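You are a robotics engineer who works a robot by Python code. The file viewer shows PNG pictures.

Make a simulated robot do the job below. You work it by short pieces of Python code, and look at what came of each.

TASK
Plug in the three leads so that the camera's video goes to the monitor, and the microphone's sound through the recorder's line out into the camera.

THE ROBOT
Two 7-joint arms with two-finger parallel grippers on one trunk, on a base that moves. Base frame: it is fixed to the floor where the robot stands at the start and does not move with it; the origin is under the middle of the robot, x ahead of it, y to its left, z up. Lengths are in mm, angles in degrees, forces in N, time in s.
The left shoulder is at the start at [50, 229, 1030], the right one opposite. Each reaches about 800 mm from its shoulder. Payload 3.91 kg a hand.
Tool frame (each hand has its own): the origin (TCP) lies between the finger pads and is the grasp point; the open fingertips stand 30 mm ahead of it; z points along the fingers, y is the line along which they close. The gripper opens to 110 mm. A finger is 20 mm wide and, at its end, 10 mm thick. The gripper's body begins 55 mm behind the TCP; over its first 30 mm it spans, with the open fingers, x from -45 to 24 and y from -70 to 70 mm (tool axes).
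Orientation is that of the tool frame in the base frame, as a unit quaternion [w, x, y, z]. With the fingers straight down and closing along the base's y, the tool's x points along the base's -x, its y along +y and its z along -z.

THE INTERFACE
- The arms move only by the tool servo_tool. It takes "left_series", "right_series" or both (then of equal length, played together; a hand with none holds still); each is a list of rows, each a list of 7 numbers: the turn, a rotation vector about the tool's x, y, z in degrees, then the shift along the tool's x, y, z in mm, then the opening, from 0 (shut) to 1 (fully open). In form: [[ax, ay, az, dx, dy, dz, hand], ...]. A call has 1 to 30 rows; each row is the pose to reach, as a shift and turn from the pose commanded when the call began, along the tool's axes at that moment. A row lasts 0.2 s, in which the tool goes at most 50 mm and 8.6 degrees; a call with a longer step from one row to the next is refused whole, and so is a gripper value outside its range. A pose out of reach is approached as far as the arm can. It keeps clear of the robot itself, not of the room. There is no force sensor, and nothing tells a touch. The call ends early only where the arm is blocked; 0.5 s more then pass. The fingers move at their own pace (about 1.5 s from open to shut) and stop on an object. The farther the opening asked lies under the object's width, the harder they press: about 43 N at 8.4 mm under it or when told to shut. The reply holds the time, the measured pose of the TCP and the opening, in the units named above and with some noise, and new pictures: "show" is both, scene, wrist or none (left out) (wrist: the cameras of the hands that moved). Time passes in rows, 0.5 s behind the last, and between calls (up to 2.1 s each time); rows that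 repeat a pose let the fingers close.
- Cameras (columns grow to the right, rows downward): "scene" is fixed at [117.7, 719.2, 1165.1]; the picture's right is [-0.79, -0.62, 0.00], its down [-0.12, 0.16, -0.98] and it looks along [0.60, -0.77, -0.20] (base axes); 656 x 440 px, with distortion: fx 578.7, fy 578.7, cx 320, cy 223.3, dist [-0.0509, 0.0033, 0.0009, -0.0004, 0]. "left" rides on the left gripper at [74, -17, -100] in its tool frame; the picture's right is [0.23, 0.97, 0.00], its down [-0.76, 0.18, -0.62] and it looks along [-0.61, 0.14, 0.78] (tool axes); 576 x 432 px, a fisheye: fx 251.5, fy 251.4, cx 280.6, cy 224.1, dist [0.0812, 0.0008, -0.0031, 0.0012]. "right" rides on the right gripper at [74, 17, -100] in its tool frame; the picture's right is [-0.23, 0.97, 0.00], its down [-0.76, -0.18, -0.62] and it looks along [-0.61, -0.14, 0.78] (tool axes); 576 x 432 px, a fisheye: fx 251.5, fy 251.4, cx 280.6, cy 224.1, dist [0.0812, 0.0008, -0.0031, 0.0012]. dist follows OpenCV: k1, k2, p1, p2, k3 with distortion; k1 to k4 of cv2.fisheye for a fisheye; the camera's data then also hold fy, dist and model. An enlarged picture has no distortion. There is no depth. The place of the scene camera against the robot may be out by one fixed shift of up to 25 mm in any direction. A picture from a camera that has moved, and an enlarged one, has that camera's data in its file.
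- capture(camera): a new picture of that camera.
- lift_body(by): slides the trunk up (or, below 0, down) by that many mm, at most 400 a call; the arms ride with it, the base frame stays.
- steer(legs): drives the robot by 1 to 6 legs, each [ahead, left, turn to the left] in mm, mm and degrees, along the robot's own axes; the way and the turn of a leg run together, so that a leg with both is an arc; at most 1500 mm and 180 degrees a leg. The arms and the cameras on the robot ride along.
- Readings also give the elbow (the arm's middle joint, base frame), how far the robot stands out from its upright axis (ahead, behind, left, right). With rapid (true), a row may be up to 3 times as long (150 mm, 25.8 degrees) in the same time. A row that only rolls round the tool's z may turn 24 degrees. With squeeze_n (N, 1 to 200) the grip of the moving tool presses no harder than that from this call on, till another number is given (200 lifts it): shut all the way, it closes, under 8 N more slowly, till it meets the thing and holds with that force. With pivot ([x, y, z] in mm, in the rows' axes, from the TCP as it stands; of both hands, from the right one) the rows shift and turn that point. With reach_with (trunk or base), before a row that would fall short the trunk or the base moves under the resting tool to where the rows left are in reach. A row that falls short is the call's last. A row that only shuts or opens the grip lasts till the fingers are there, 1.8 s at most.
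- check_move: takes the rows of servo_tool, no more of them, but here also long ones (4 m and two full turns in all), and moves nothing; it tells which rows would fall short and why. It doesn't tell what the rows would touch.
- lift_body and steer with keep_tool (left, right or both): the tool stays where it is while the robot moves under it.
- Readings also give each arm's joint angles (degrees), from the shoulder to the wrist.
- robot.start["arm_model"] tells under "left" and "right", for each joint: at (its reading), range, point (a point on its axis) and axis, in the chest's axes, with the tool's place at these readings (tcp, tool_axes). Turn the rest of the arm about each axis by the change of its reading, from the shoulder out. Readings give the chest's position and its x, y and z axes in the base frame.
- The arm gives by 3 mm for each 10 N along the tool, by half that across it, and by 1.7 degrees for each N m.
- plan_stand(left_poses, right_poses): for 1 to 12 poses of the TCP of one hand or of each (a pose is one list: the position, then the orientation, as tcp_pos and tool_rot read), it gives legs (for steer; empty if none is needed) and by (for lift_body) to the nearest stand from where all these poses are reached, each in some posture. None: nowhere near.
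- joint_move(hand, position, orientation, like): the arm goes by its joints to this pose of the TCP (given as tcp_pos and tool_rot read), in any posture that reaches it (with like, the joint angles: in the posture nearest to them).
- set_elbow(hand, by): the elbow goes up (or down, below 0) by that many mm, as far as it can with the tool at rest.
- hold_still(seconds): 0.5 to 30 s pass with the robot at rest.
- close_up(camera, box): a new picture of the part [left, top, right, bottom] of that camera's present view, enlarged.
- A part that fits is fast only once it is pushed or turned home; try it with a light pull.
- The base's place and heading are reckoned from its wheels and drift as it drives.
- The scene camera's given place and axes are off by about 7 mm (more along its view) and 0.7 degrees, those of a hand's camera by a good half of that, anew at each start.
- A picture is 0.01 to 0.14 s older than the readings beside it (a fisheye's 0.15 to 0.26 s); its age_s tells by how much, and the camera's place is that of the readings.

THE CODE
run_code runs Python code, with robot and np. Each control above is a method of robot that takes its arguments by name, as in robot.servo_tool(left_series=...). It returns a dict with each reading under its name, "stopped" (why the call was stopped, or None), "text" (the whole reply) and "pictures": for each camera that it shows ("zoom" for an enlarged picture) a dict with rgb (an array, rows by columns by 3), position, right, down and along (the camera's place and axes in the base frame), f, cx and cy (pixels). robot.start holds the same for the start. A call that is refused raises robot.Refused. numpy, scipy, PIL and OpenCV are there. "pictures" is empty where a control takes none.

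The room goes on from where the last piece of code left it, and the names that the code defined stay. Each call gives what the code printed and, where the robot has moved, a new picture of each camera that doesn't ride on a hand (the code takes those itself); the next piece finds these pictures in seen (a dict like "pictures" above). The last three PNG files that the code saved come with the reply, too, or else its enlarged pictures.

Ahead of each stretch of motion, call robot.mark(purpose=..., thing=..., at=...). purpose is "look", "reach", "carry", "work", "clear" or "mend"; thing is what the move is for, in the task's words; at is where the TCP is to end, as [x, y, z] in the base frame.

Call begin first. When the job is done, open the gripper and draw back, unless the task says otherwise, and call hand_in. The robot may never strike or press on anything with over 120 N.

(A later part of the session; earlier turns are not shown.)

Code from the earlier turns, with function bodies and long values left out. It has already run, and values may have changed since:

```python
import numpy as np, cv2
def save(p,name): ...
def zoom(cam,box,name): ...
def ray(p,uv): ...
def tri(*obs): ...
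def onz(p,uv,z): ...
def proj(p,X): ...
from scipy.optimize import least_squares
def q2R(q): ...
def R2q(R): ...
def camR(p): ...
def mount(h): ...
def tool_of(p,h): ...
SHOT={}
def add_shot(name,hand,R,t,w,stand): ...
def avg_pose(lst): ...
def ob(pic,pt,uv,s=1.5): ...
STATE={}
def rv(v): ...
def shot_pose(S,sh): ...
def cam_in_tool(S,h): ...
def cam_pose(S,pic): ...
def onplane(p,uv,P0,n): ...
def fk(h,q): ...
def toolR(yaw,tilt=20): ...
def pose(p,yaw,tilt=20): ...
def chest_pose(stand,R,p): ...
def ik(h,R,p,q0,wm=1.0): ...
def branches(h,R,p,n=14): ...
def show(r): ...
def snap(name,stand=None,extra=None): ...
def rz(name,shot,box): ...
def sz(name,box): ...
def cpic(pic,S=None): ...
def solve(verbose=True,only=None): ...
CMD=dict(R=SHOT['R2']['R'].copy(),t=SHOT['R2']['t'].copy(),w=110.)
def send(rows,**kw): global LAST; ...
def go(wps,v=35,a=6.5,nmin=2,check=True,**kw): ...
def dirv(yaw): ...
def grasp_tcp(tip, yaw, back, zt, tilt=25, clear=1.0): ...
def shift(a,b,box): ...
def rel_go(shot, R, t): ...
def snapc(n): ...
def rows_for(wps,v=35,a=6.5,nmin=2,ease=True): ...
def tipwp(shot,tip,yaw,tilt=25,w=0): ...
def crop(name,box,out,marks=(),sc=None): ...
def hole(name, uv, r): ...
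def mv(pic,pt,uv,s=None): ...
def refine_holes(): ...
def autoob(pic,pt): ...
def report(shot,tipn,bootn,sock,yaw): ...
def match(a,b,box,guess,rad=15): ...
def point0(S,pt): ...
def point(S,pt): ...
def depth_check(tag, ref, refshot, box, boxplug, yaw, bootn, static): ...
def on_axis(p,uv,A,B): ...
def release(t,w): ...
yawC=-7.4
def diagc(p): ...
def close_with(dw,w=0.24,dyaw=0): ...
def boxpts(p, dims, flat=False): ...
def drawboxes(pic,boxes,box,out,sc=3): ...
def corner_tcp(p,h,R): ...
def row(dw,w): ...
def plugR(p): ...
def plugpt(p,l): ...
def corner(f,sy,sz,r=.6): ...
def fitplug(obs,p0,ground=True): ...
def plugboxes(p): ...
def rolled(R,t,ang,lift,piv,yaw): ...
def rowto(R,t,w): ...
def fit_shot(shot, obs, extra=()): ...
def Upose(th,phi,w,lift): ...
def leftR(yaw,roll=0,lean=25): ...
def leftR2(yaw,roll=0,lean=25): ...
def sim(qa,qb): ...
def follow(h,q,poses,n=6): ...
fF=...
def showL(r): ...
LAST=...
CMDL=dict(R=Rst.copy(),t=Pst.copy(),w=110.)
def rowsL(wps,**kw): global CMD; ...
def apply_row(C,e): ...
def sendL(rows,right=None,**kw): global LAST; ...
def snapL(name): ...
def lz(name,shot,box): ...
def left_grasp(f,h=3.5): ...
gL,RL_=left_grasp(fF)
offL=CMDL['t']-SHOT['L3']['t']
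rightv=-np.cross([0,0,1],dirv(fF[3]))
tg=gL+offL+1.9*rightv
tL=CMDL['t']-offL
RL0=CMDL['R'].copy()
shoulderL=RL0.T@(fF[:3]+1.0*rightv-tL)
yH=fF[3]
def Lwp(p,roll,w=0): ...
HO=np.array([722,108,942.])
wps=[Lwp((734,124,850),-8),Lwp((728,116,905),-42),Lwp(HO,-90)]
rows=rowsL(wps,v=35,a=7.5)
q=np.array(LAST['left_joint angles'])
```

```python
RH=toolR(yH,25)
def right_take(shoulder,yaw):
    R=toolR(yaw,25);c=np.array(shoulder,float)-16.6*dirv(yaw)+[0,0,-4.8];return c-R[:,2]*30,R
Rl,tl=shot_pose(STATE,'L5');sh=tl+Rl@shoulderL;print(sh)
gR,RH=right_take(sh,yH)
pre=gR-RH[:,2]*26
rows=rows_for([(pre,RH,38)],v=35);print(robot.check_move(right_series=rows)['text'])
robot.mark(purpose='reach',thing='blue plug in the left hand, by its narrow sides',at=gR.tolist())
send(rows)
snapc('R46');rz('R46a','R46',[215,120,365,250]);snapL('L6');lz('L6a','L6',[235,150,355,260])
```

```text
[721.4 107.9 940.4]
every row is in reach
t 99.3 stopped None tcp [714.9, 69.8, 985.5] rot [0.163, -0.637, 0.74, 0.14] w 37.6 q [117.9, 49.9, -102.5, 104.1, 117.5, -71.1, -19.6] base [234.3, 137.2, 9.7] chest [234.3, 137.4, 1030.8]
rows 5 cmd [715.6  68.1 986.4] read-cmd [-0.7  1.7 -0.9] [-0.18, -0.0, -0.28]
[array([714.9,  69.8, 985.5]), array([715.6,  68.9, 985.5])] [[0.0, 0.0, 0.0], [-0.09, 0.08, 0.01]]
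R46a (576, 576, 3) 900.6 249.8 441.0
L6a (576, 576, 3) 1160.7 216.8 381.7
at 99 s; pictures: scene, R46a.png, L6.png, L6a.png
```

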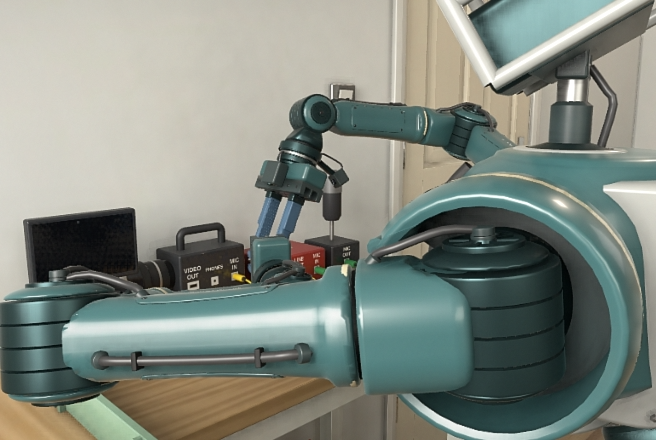

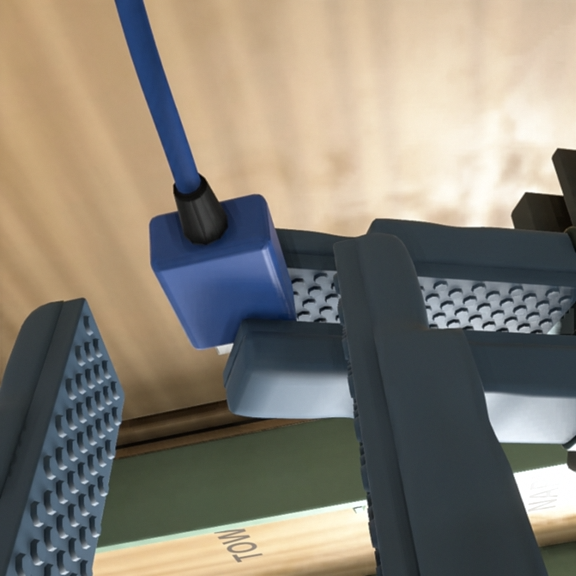

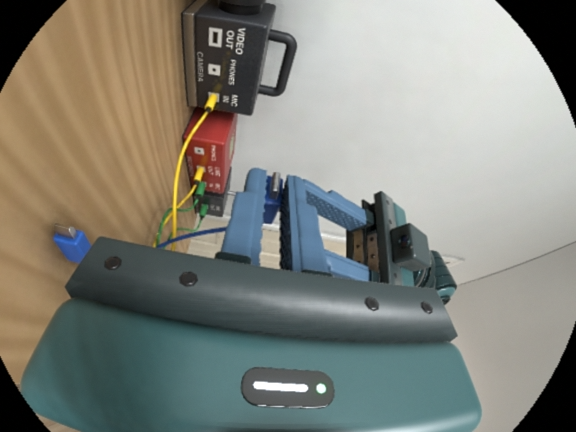

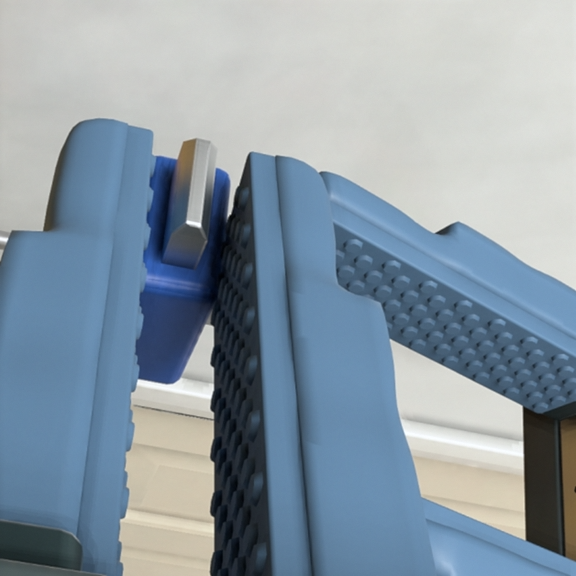

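```python
pH=np.r_[sh,yH,0,-90]
drawboxes('R46a',plugboxes(pH),(130,160,400,440),'c2.png',3)
c=cpic('R46a');print({(a,b):proj(c,point(STATE,('F','L6',a,b))).round(0).tolist() for a in(-1,1) for b in(-1,1)})
c=cpic('L6a');print('R fingers in L',{(a,b):proj(c,point(STATE,('F','R46',a,b))).round(0).tolist() for a in(-1,1) for b in(-1,1)})
print('L fingers in L',{(a,b):proj(c,point(STATE,('F','L6',a,b))).round(0).tolist() for a in(-1,1) for b in(-1,1)})
drawboxes('L6a',plugboxes(pH),(100,100,400,420),'c3.png',3)
```

```text
{(-1, -1): [234.0, 262.0], (-1, 1): [239.0, 315.0], (1, -1): [215.0, 322.0], (1, 1): [219.0, 372.0]}
R fingers in L {(-1, -1): [337.0, 208.0], (-1, 1): [322.0, 449.0], (1, -1): [255.0, 259.0], (1, 1): [233.0, 485.0]}
L fingers in L {(-1, -1): [143.0, 261.0], (-1, 1): [231.0, 279.0], (1, -1): [173.0, 130.0], (1, 1): [269.0, 150.0]}
at 99 s; pictures: c2.png, c3.png
```

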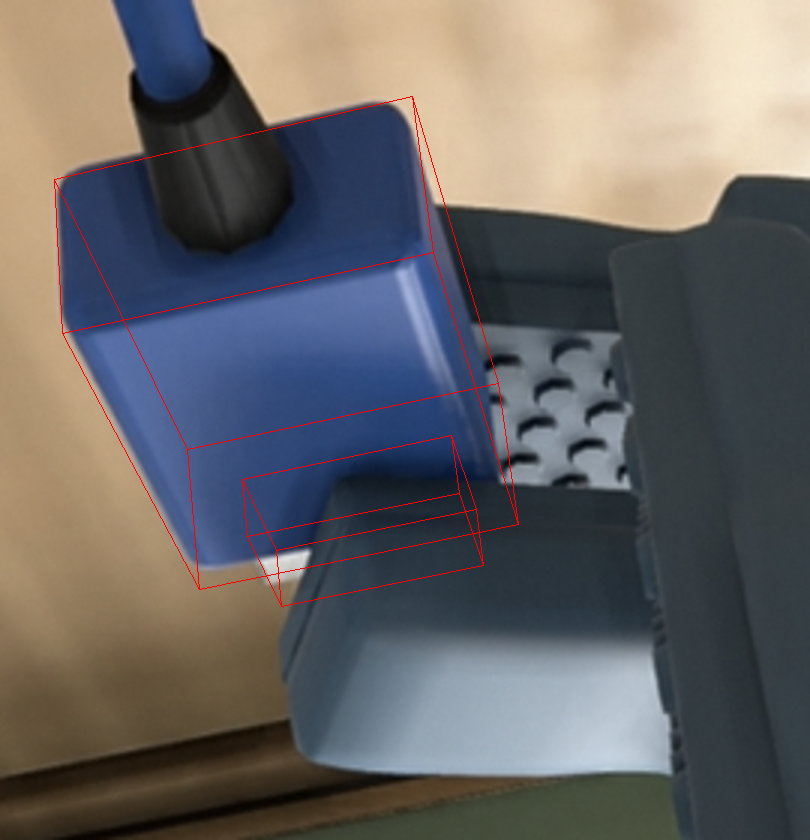

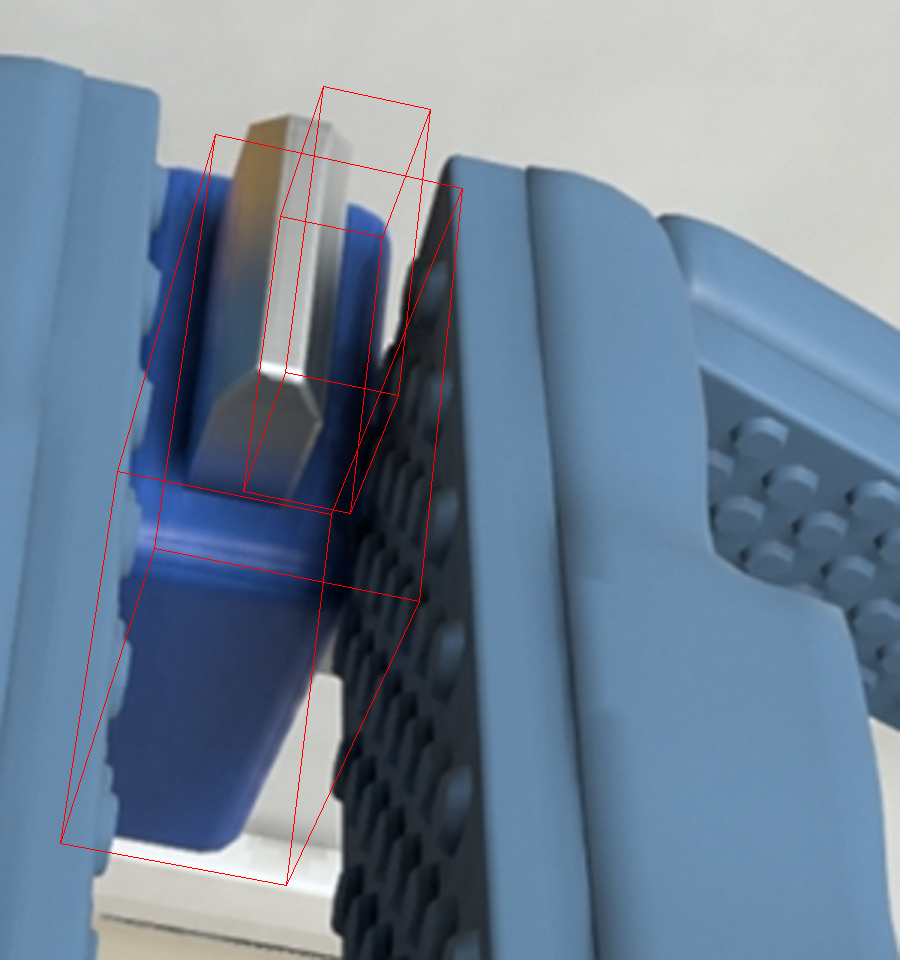

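```python
offR=CMD['t']-SHOT['R46']['t'];print(offR)
rows=rows_for([(gR+offR,RH,31)],v=12);rows.append(rows[-1][:6]+[0])
send(rows)
snapc('R47');rz('R47a','R47',[215,120,365,250]);snapL('L7');lz('L7a','L7',[235,150,355,260])
```

```text
[ 0.4 -1.2  0.9]
t 101.2 stopped None tcp [717.7, 78.5, 963.1] rot [0.164, -0.637, 0.74, 0.14] w 19.7 q [116.7, 48.7, -104.8, 104.8, 116.0, -67.5, -19.1] base [234.3, 137.2, 9.7] chest [234.8, 137.6, 1028.2]
rows 6 cmd [717.6  77.7 963.7] read-cmd [ 0.1  0.8 -0.6] [-0.11, -0.08, -0.3]
[array([717.7,  78.5, 963.1]), array([718. ,  78.9, 962.7])] [[0.0, 0.0, 0.0], [-0.12, -0.04, 0.0]]
R47a (576, 576, 3) 900.6 249.8 441.0
L7a (576, 576, 3) 1160.7 216.8 381.7
at 101 s; pictures: scene, R47a.png, L7.png, L7a.png
```

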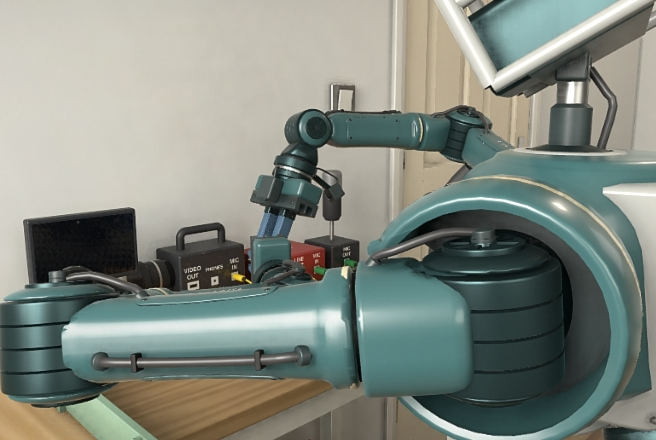

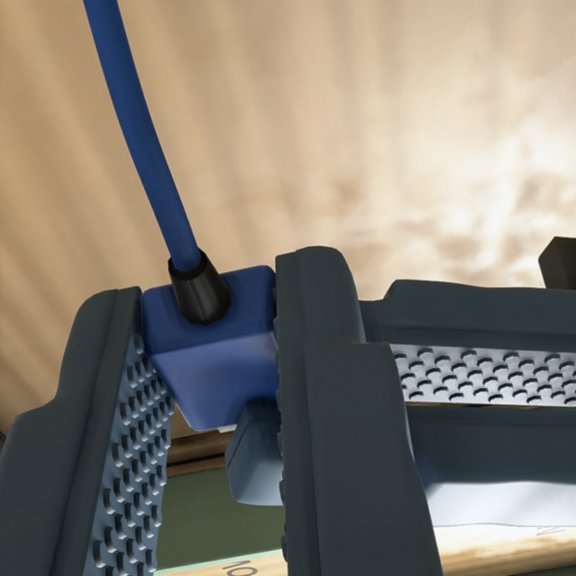

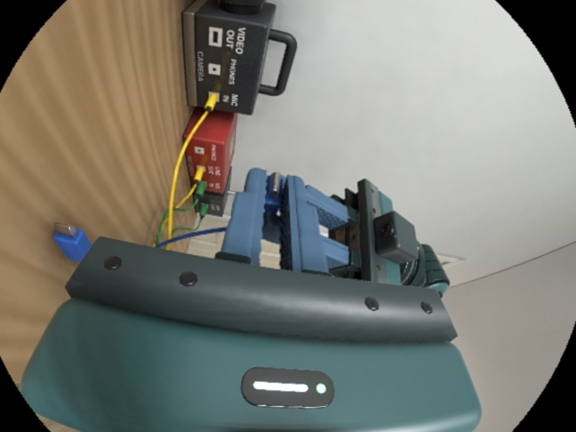

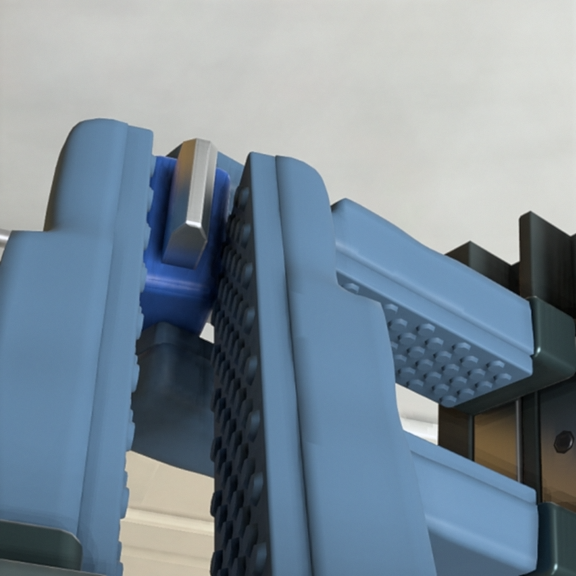

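```python
robot.mark(purpose='clear',thing='blue plug, left hand lets go',at=(CMDL['t']-CMDL['R'][:,2]*45).tolist())
rows=[[0,0,0,0,0,0,26/110]]+[r_[:6]+[30/110] for r_ in rowsL([(CMDL['t']-CMDL['R'][:,2]*45,CMDL['R'],30)],v=25)]
sendL(rows)
snapc('R48');rz('R48a','R48',[235,150,315,245]);snapL('L8');lz('L8a','L8',[230,110,350,220])
```

```text
t 102.7 stopped None L tcp [658.9, 147.3, 939.9] rot [0.621, 0.624, 0.337, 0.334] w 29.9 q [83.3, 28.5, -103.1, 129.4, -19.8, -59.8, 10.0] elbow [496.3, 549.6, 989.8] R tcp [717.3, 78.5, 963.3] base [234.3, 137.2, 9.7] chest [234.6, 138.7, 1028.4]
rows 5 cmd [661.6 146.7 939.9] read-cmd [-2.7  0.6 -0. ] [0.1, 0.33, -0.08]
[array([717.3,  78.5, 963.3]), array([717.,  79., 963.])] [[0.0, 0.0, 0.0], [-0.07, 0.03, -0.09]]
R48a (576, 576, 3) 1484.2 322.4 451.2
L8a (576, 576, 3) 1125.2 241.1 572.1
at 103 s; pictures: scene, R48a.png, L8.png, L8a.png
```

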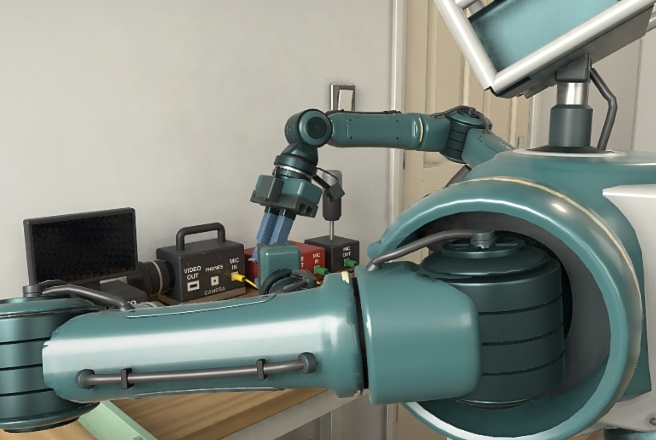

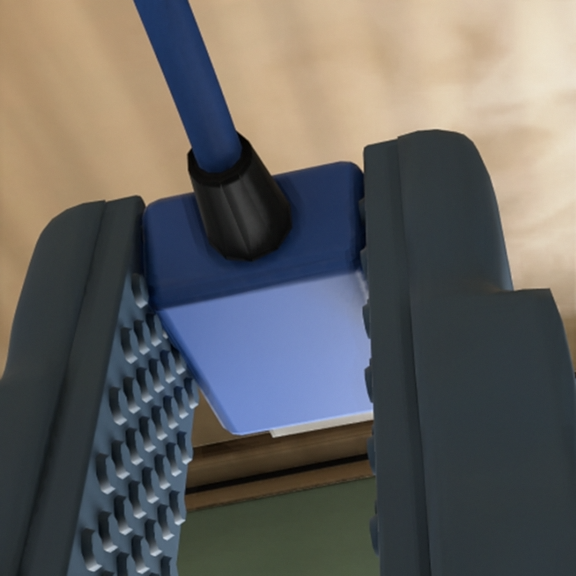

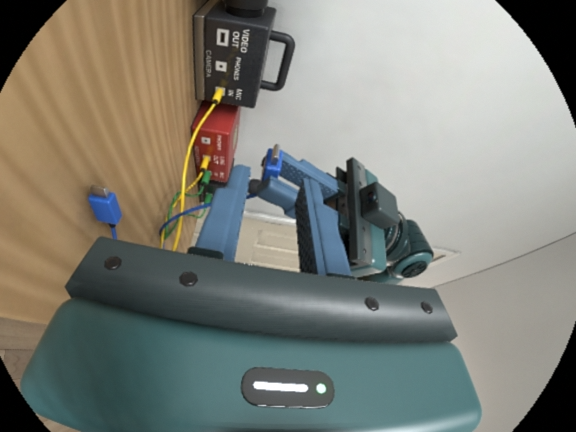

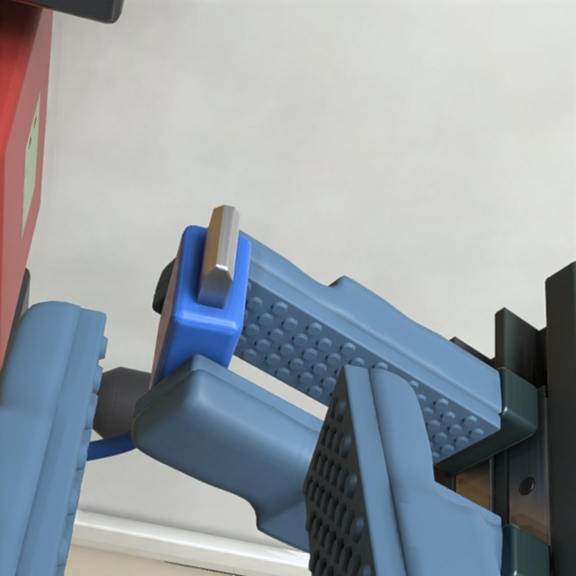

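```python
def face_xy(pic,uv,P,yaw): return (rv([0,0,yaw]).T@(onplane(cpic(pic),uv,P,dirv(yaw))-P))[1:]
yawMon=-9.0
print('plate',[face_xy('R19c',uv,STATE['P_mvout'],yawMon).round(2).tolist() for uv in [(213,182),(414,273),(357,387),(129,313)]])
print('grey',[face_xy('R19c',uv,STATE['P_mvout'],yawMon).round(2).tolist() for uv in [(235,236),(371,291),(345,341),(203,290)]])
print('dark',[face_xy('R19c',uv,STATE['P_mvout'],yawMon).round(2).tolist() for uv in [(240,243),(364,294),(341,334),(212,287)]])
print('cam plate',[face_xy('R6d',uv,STATE['P_cvout'],yawC).round(2).tolist() for uv in [(363,239),(464,225),(501,270),(399,287)]])
def held(R,t,b,l):   # b: shoulder x,z in the tool, tilt ; l: along, left, up on the flat plug
    a=np.radians(b[2]);return t+R@(np.array([b[0],0,b[1]])+l[0]*np.array([-np.cos(a),0,np.sin(a)])+l[1]*np.array([0,1,0])+l[2]*np.array([-np.sin(a),0,-np.cos(a)]))
def heldboxes(R,t,b): return [[held(R,t,b,[x,y,z]) for x in(0,-28) for y in(-10.5,10.5) for z in(-5.5,5.5)],[held(R,t,b,[x,y,z]) for x in(0,9) for y in(-7,7) for z in(-2.25,2.25)]]
Rr_,tr_=shot_pose(STATE,'R48');b0=Rr_.T@(sh-tr_);print(b0)
crop('L8a',(120,185,300,400),'c1.png');crop('R48a',(130,110,400,450),'c2.png',sc=3)
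```

```text
plate [[-12.67, -8.13], [12.63, -8.03], [12.77, 8.18], [-12.67, 8.05]]
grey [[-7.97, -3.52], [8.66, -3.64], [8.71, 3.33], [-7.88, 3.31]]
dark [[-7.16, -3.0], [8.05, -2.95], [7.86, 2.7], [-7.27, 2.67]]
cam plate [[-11.98, -8.51], [13.67, -7.4], [12.41, 8.47], [-12.98, 8.67]]
[-17.2   0.1  33. ]
at 103 s; pictures: c1.png, c2.png
```

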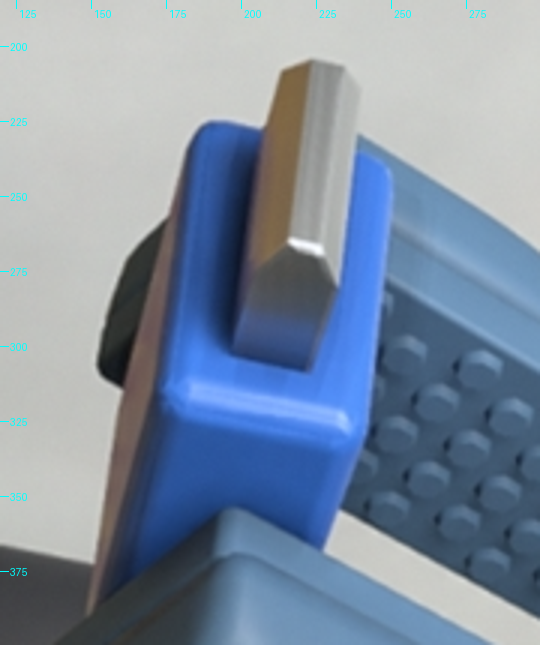

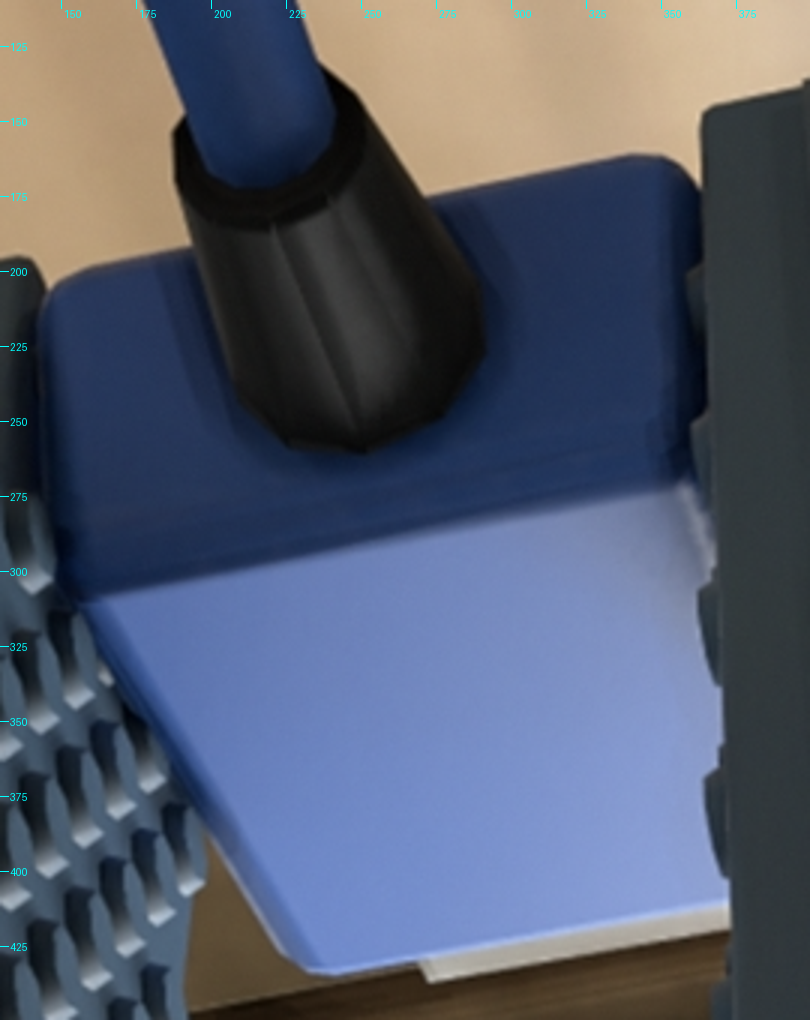

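```python
def gfit(params,obs,extra=None):
    # params: name -> (start, sigma); obs: (pic, fn(S)->point, uv, sigma)
    keys=list(params);x0=np.concatenate([np.array(params[k][0],float) for k in keys]);sg=np.concatenate([np.array(params[k][1],float) for k in keys]);off=np.r_[0,np.cumsum([len(params[k][0]) for k in keys])]
    def un(x):
        S=dict(STATE);S.update({k:x[off[i]:off[i+1]] for i,k in enumerate(keys)});return S
    def res(x):
        S=un(x);cs={};r=[]
        for pic,fn,uv,s in obs:
            if pic not in cs: cs[pic]=cpic(pic,S)
            r.append((proj(cs[pic],fn(S))-uv)/s)
        r.append((x-x0)/sg)
        if extra: r.append(np.atleast_1d(extra(S)))
        return np.concatenate(r)
    o=least_squares(res,x0,loss='soft_l1',f_scale=2);STATE.update(un(o.x));sd=np.sqrt(np.diag(np.linalg.inv(o.jac.T@o.jac)))
    for i,k in enumerate(keys): print(k,STATE[k].round(2).tolist(),'+-',sd[off[i]:off[i+1]].round(2).tolist())
    print('res',o.fun[:2*len(obs)].round(1).tolist())
H=lambda shot,bn,l:(lambda S:held(*shot_pose(S,shot),S[bn][:3],np.array(l,float)+[0,S[bn][3],0]))
FP=lambda *pt:(lambda S:point(S,pt))
obsB=[('R48a',H('R48','bF',[-38,0,0]),(219,157),3),('R48a',H('R48','bF',[7,-7,2.25]),(273,436.5),3),
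 ('L8a',H('R48','bF',[0,7,-2.25]),(197,302.5),1.5),('L8a',H('R48','bF',[0,7,2.25]),(222,308),1.5),('L8a',H('R48','bF',[9,6.7,0]),(221,266),2),('L8a',H('R48','bF',[9,-6.7,0]),(229,205),2),
 ('L8a',FP('F','R48',-1,1),(197,353),2),('L8a',FP('F','L8',1,-1),(107,312),2),('L8a',FP('F','L8',1,1),(345,364),2),('L3a',FP('F','L3',1,-1),(163,238),2),('L3a',FP('F','L3',1,1),(354,280),2),('L3a',FP('F','L3',-1,1),(324,373),3)]
gfit({'bF':([b0[0],b0[2],25,0],[1.5,1.5,.5,.3]),'shot_L8':(np.zeros(6),[2,2,2,.3,.3,.3]),'cam_left':(np.zeros(6),[4,4,4,.5,.5,.5])},obsB)
drawboxes('R48a',heldboxes(Rr_,tr_,STATE['bF']),(130,110,400,450),'c2.png',3)
drawboxes('L8a',heldboxes(Rr_,tr_,STATE['bF']),(120,185,300,400),'c1.png',4)
```

```text
bF [-16.72, 33.14, 24.58, -0.03] +- [0.32, 0.38, 0.42, 0.16]
shot_L8 [0.44, 0.77, 0.7, -0.02, -0.02, 0.06] +- [1.03, 1.6, 0.57, 0.29, 0.29, 0.3]
cam_left [1.04, 3.18, -2.93, 0.19, 0.31, -0.18] +- [1.22, 1.28, 1.24, 0.47, 0.48, 0.35]
res [0.2, 0.7, -0.4, -0.4, -0.8, -0.1, 0.5, 0.3, -0.2, 0.5, 0.3, -0.5, 0.5, -0.4, -0.4, 0.3, -0.2, 0.3, -0.0, -0.0, 0.6, -0.1, 0.4, -1.4]
at 103 s; pictures: c2.png, c1.png
```

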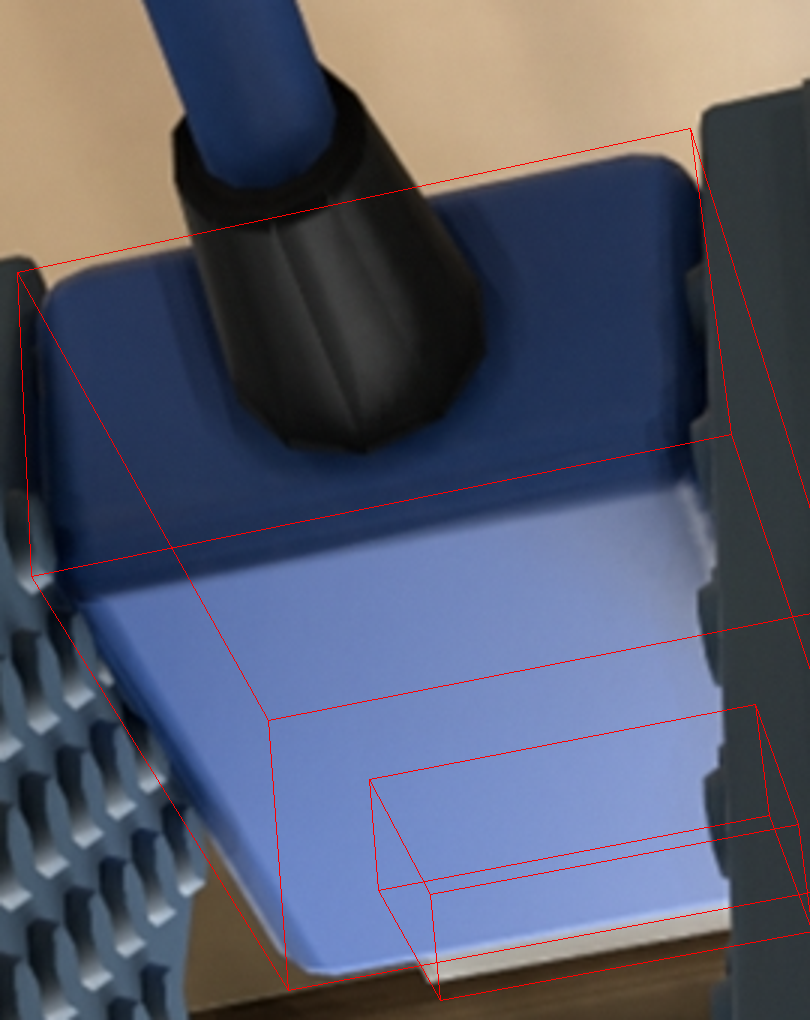

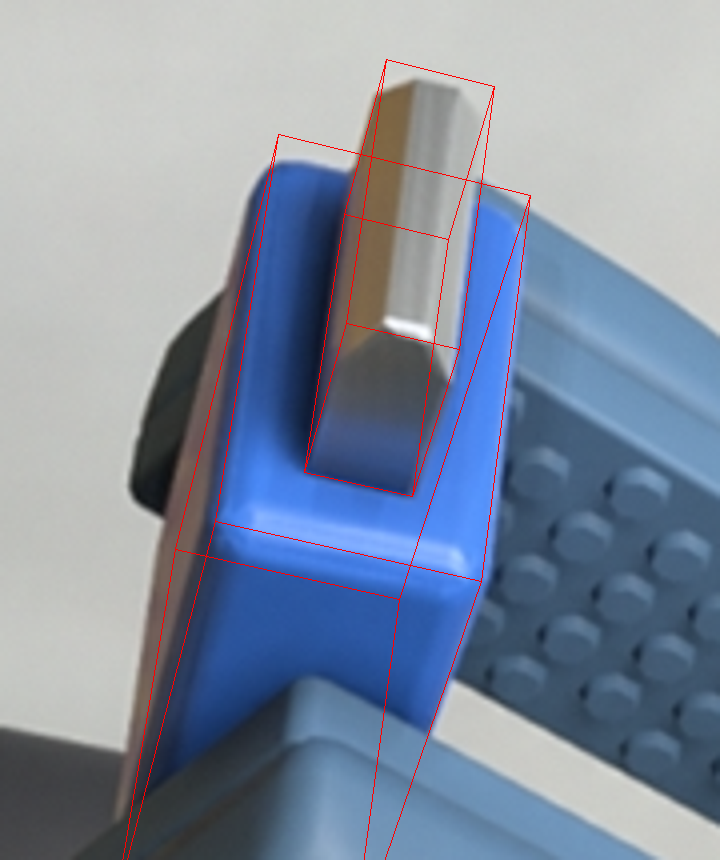

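```python
def bluewp(bn,tip,yaw,off):
    b=STATE[bn];R=toolR(yaw,b[2]);return (np.array(tip,float)-held(R,np.zeros(3),b,[9,0,0])+off,R,0)
S=STATE['P_cvout'];n=dirv(yawC);offS=np.array([1.0,0,1.2])
end=bluewp('bF',S-n*7,yawC,offS);print(end[0])
wr=[((790,62,945),toolR(42,25),0),(end[0]-n*26+[0,0,10],toolR(0,25),0),end]
wl=[((662,175,985),leftR(yH,-62),32),((668,225,1085),leftR(yH,0),32)]
rr=rows_for(wr,v=35,a=7.5);rl=rowsL(wl,v=35,a=7.5);n_=max(len(rr),len(rl));rr=rows_for(wr,v=35,a=7.5,nmin=n_);rl=rowsL(wl,v=35,a=7.5,nmin=n_);print(len(rr),len(rl))
print(robot.check_move(left_series=rl,right_series=rr)['text'])
robot.mark(purpose='carry',thing="blue lead's plug to the camera's video out",at=end[0].tolist())
sendL(rl,right=rr);show(LAST)
snapc('R49');rz('R49a','R49',[150,110,400,290]);rz('R49b','R49',[235,160,315,255]);sz('s_t49',[165,245,245,310])
```

```text
[898.1  57.  868.4]
14 14
every row is in reach
t 106.0 stopped None L tcp [667.7, 225.2, 1085.9] rot [0.142, 0.739, 0.639, -0.162] w 31.5 q [119.9, 21.9, -91.4, 78.5, 134.1, -87.7, -46.5] elbow [479.7, 510.3, 1174.1] R tcp [897.9, 56.5, 867.8] base [234.3, 137.2, 9.7] chest [234.5, 138.1, 1025.9]
rows 14 cmd [ 668.  225. 1085.] read-cmd [-0.3  0.2  0.9] [0.11, -0.18, 0.01]
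t 106.0 stopped None tcp [897.9, 56.5, 867.8] rot [0.212, 0.064, 0.975, -0.016] w 19.5 q [110.3, 23.5, -123.7, 71.8, 93.4, -61.4, 65.2] base [234.3, 137.2, 9.7] chest [234.5, 138.1, 1025.9]
[array([897.9,  56.5, 867.8]), array([897.4,  57.2, 867.4])] [[0.0, 0.0, 0.0], [0.07, 0.07, 0.02]]
R49a (576, 576, 3) 511.8 302.6 346.6
R49b (576, 576, 3) 1493.3 322.2 390.2
s_t49 (444, 656, 3) 3932.6 1111.7 -147.6
at 106 s; pictures: scene, R49a.png, R49b.png, s_t49.png
```

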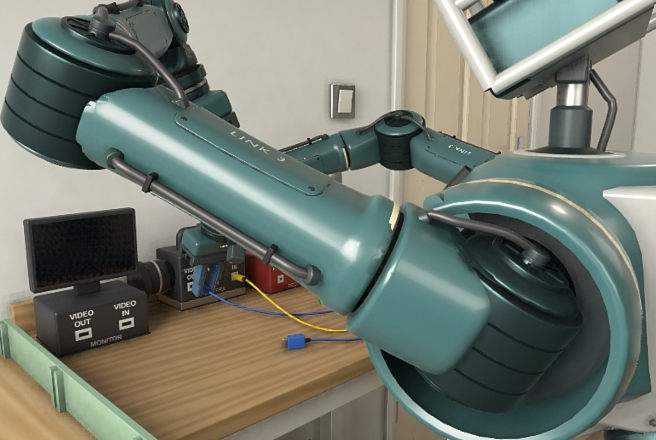

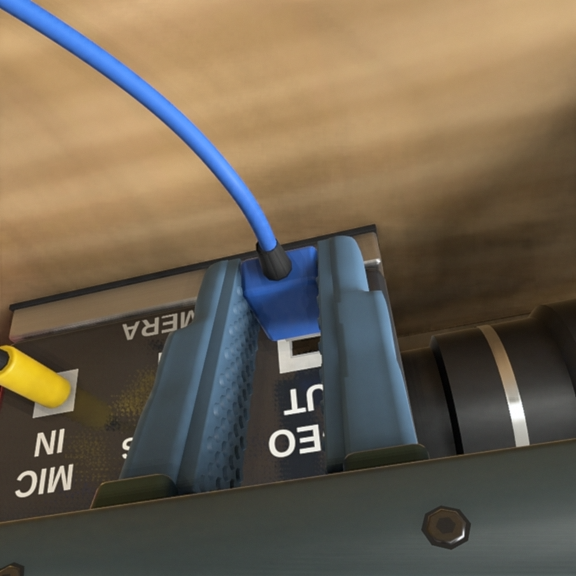

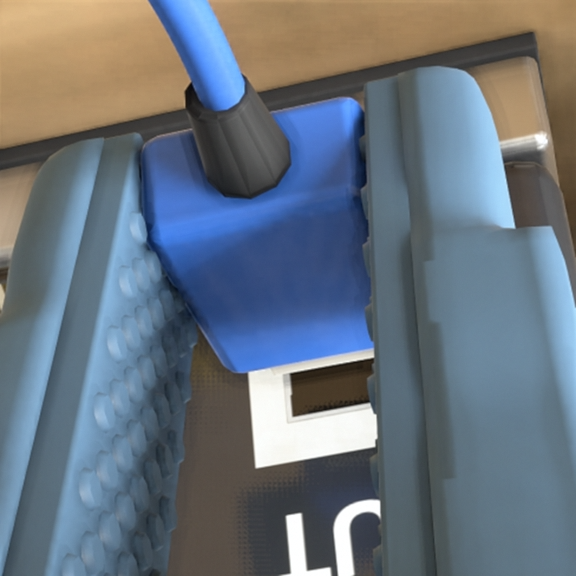

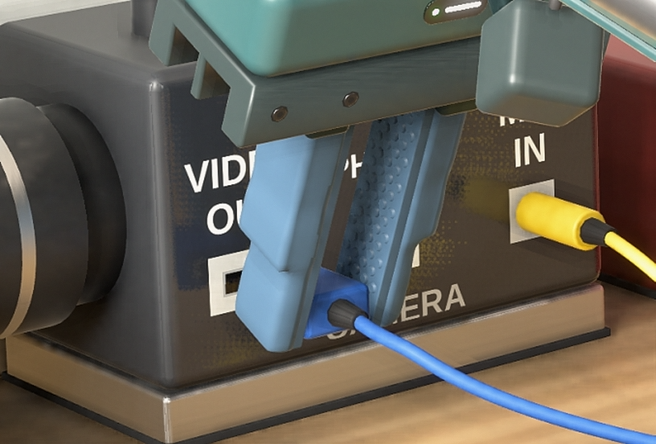

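```python
crop('R49b',(225,335,390,480),'c1.png');crop('s_t49',(195,240,375,350),'c2.png',sc=5);crop('R49a',(10,340,110,430),'c3.png')
```

```text
at 106 s; pictures: c1.png, c2.png, c3.png
```

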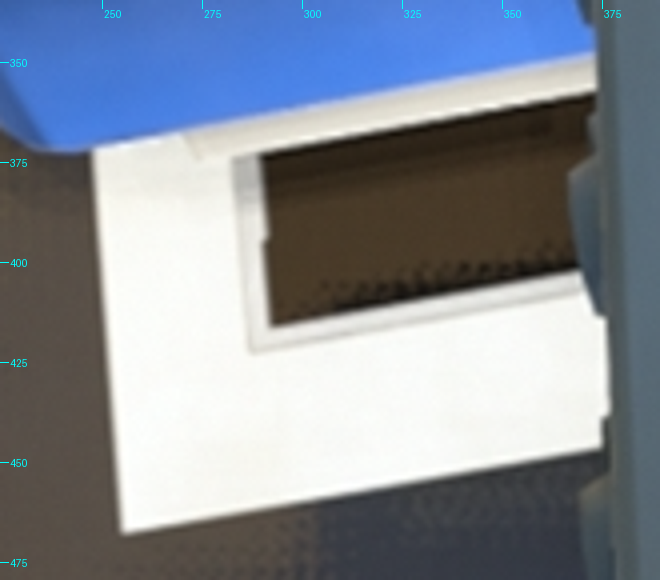

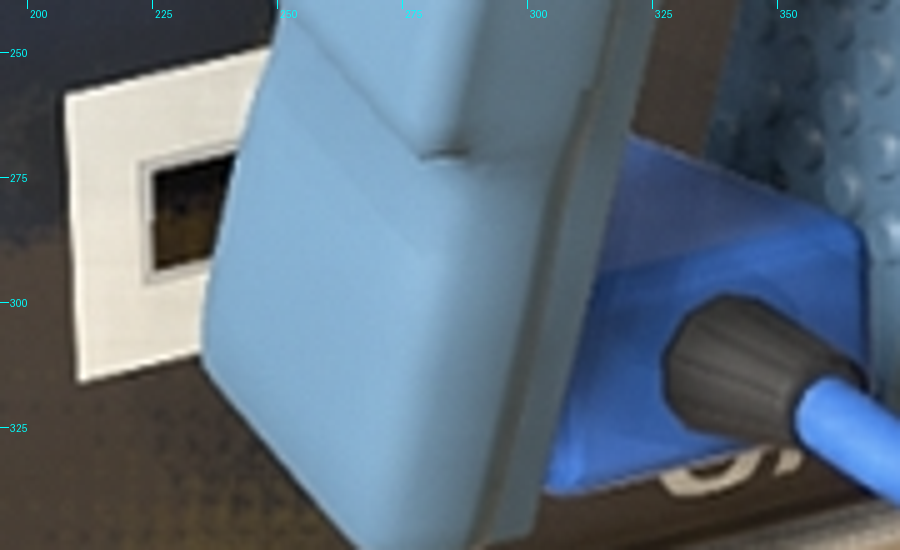

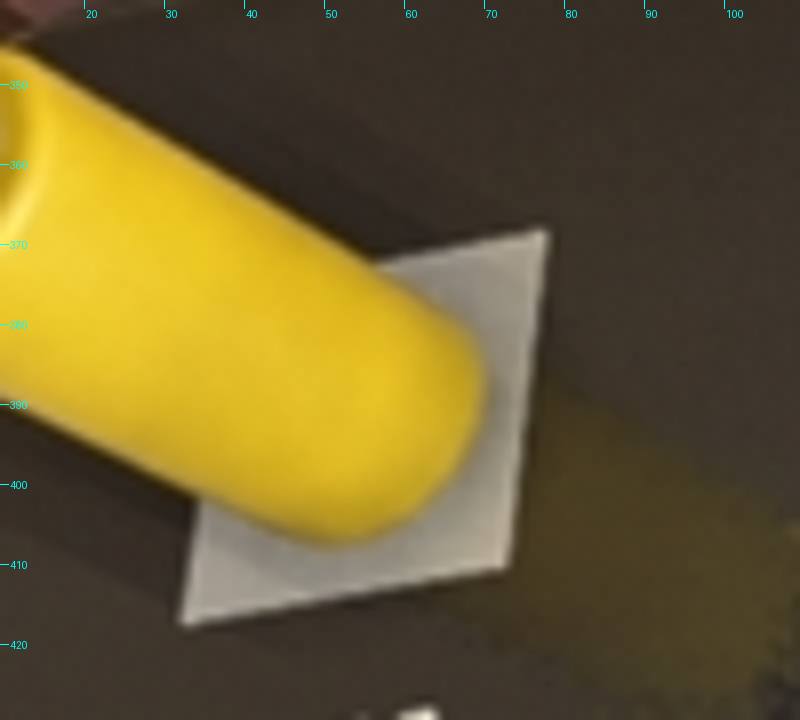

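```python
FC=lambda sock,yaw,l,u:(lambda S:S['P_'+sock]+rv([0,0,yaw])@[0,l,u])
TP=lambda shot,n:(lambda S:point(S,('T',shot,n)))
bF0=STATE['bF'].copy();Pc0=STATE['P_cvout'].copy();Pm0=STATE['P_cmic'].copy()
obs49=[('R49b',FC('cvout',yawC,-12.7,8.1),(254.7,467.7),1.5),('R49b',FC('cvout',yawC,-7.5,2.75),(292,416),2.5),('R49b',H('R49','bF',[7,-7,2.25]),(274.5,374.5),2),('R49b',H('R49','bF',[-38,0,0]),(217,94),3),
 ('s_t49',FC('cvout',yawC,12.7,8.1),(207.3,258.3),.7),('s_t49',FC('cvout',yawC,12.7,-8.1),(210,316),.7),('s_t49',H('R49','bF',[-38,0,0]),(360,320.7),1),('s_t49',TP('R49','rs1'),(280,114),1),('s_t49',TP('R49','rs2'),(350,99),1),
 ('R49a',FC('cmic',yawC,8,-8.1),(78,368.3),.8),('R49a',FC('cmic',yawC,8,8.1),(73,410.3),.8),('R49a',FC('cmic',yawC,-8,8.1),(32,417.7),.8)]
gfit({'bF':(bF0,[.4,.4,.4,.2]),'shot_R49':(np.zeros(6),[2,2,2,.25,.25,.25]),'P_cvout':(Pc0,[.8,.8,.6]),'P_cmic':(Pm0,[.5,.5,.3])},obs49)
def reportB(shot,bn,sock,yaw):
    R,t=shot_pose(STATE,shot);b=STATE[bn];tip=held(R,t,b,[9,b[3],0]);ax=tip-held(R,t,b,[8,b[3],0]);e=rv([0,0,yaw]).T@(STATE['P_'+sock]-tip)
    print('socket-tip',e.round(2).tolist(),'yaw',np.degrees(np.arctan2(ax[1],ax[0])).round(2),'pitch',np.degrees(np.arcsin(ax[2])).round(2),'roll',np.degrees(np.arcsin(R[2,1])).round(2));return e
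e=reportB('R49','bF','cvout',yawC)
```

```text
bF [-16.69, 33.05, 24.54, 0.06] +- [0.23, 0.29, 0.29, 0.15]
shot_R49 [0.15, -0.84, -0.7, 0.14, 0.29, -0.27] +- [0.73, 0.53, 0.32, 0.14, 0.16, 0.17]
P_cvout [941.55, 50.99, 844.4] +- [0.57, 0.45, 0.25]
P_cmic [929.3, -43.56, 844.47] +- [0.43, 0.41, 0.26]
res [-0.9, -0.3, 1.0, 0.1, -1.3, -0.1, 0.9, 0.7, -0.1, 0.3, -0.4, -0.4, 0.1, 0.5, -0.3, -0.1, 0.8, 0.3, -0.1, -0.1, -0.1, -0.1, 0.1, -0.3]
socket-tip [6.24, 0.92, 0.86] yaw -7.82 pitch -0.33 roll -0.1
at 106 s; pictures: none, as the robot has not moved
```

```python
Q=rv([0,0,yawC]);t0=CMD['t'].copy();Rn=rv([0,0,0.3])@CMD['R']
robot.mark(purpose='work',thing="blue plug into the camera's video out",at=(t0+Q@(e+[9,0,0])).tolist())
el=e+[0,-0.15,0]
go([(t0+Q@(el*[.45,1,1]),Rn,0),(t0+Q@(el+[3.3,0,0]),Rn,0)],v=2.5,nmin=4)
snapc('R50');rz('R50b','R50',[235,160,315,255]);sz('s_t50',[165,245,245,310])
print(match('s_t49','s_t50',(312,285,366,335),(-20,-10)),match('s_t49','s_t50',(500,170,610,255),(0,0)))
crop('R50b',(205,315,390,460),'c1.png')
```

```text
t 107.6 stopped None tcp [905.6, 55.8, 866.3] rot [0.21, 0.059, 0.976, -0.014] w 19.5 q [109.2, 23.0, -122.9, 68.9, 94.1, -61.5, 62.3] base [234.3, 137.2, 9.7] chest [234.6, 138.1, 1025.9]
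rows 6 cmd [907.7  56.6 869.3] read-cmd [-2.1 -0.8 -3. ] [-0.11, 0.3, 0.15]
[array([905.6,  55.8, 866.3]), array([905.8,  57. , 867.3])] [[0.0, 0.0, 0.0], [-0.04, -0.02, 0.05]]
R50b (576, 576, 3) 1493.3 322.2 390.2
s_t50 (444, 656, 3) 3932.6 1111.7 -147.6
(array([-18.1,  -8.1]), np.float32(0.928241)) (array([0.1, 0.1]), np.float32(0.9966118))
at 108 s; pictures: scene, R50b.png, s_t50.png, c1.png
```

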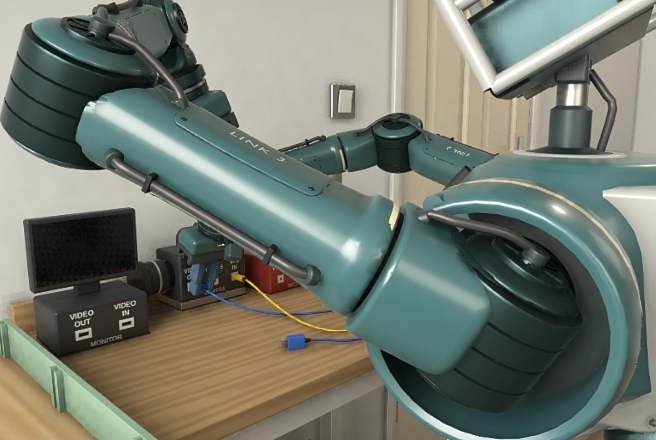

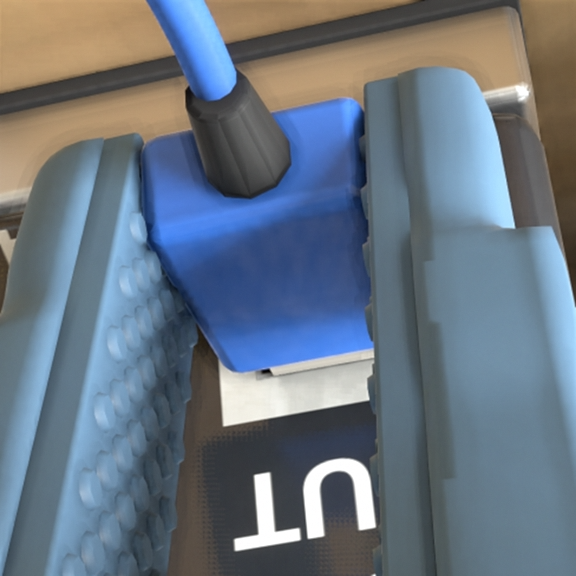

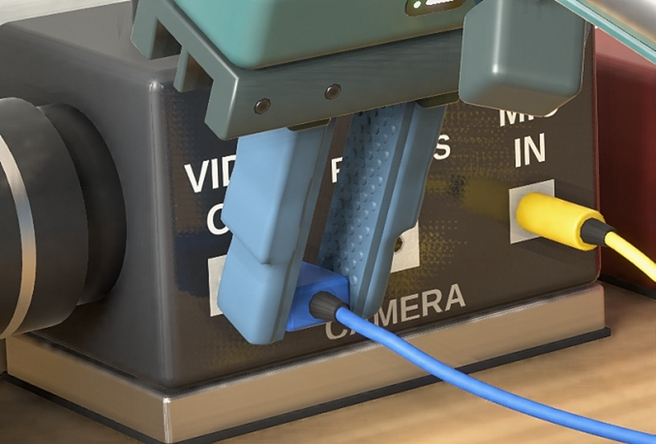

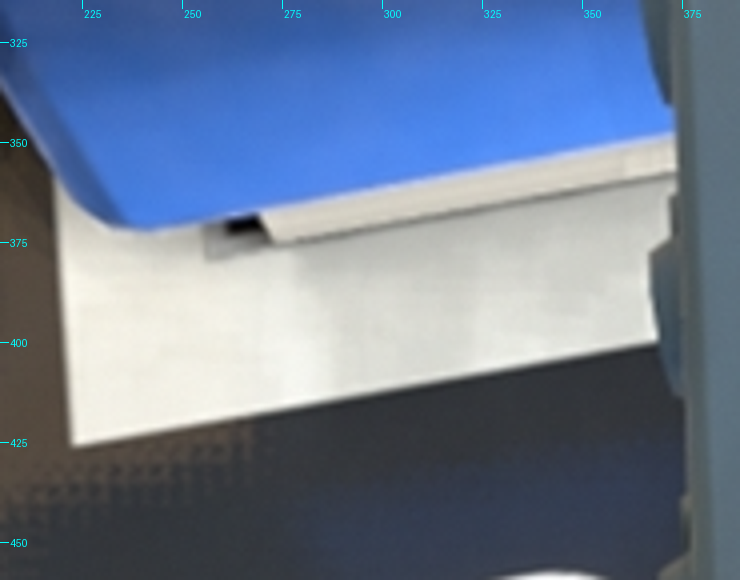

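```python
obs50=[('R50b',FC('cvout',yawC,-12.7,8.1),(222.5,426),1.5),('R50b',FC('cvout',yawC,-8.2,3.4),(256,379.5),2.5),('s_t50',H('R50','bF',[-38,0,0]),np.array([360,320.7])+[-18.1,-8.1],.7),('s_t50',TP('R50','rs1'),(262.5,106),1),('s_t50',TP('R50','rs2'),(333,91.5),1)]
gfit({'shot_R50':(np.zeros(6),[2,2,2,.25,.25,.25])},obs50)
e2=reportB('R50','bF','cvout',yawC)
```

```text
shot_R50 [0.5, -0.89, 1.1, -0.21, -0.16, -0.02] +- [0.73, 0.44, 0.34, 0.18, 0.16, 0.2]
res [-0.2, 0.9, 1.5, 0.8, -1.4, -2.1, 0.5, 0.3, 0.1, -0.1]
socket-tip [-2.26, -0.13, -0.34] yaw -6.95 pitch -0.05 roll -0.35
at 108 s; pictures: none, as the robot has not moved
```

```python
seat=CMD['t']+Q@[9+e2[0]-0.6,-0.1,-0.6]
go([(CMD['t']+Q@[1.5,-0.1,-0.6],CMD['R'],0),(seat+Q@[5.5,0,0],CMD['R'],0)],v=3,nmin=4)
snapc('R51');rz('R51b','R51',[235,160,315,255]);sz('s_t51',[165,245,245,310])
s_,q_=match('s_t50','s_t51',(294,277,348,327),(-14,-5));print(s_,q_,match('s_t50','s_t51',(500,170,610,255),(0,0)))
c=cpic('s_t51');b=held(*shot_pose(STATE,'R50'),STATE['bF'],[-38,0,0]);J=np.array([proj(c,b+Q@d)-proj(c,b) for d in ([1,0,0],[0,0,1])]).T;print(np.linalg.solve(J,s_).round(2).tolist())
crop('R51b',(185,305,390,440),'c1.png')
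```

```text
t 108.9 stopped None tcp [914.3, 55.3, 867.6] rot [0.206, 0.061, 0.977, -0.016] w 19.7 q [107.9, 21.8, -122.1, 65.1, 95.1, -62.3, 59.9] base [234.3, 137.2, 9.7] chest [233.9, 138.3, 1026.5]
rows 6 cmd [919.2  55.  868.7] read-cmd [-4.9  0.3 -1.1] [-0.26, 0.79, -0.12]
[array([914.3,  55.3, 867.6]), array([914.5,  55.9, 867.8])] [[0.0, 0.0, 0.0], [0.03, 0.05, 0.01]]
R51b (576, 576, 3) 1493.3 322.2 390.2
s_t51 (444, 656, 3) 3932.6 1111.7 -147.6
[-16.3  -7. ] 0.9616523 (array([-0.,  0.]), np.float32(0.99604005))
[7.76, 0.2]
at 109 s; pictures: scene, R51b.png, s_t51.png, c1.png
```

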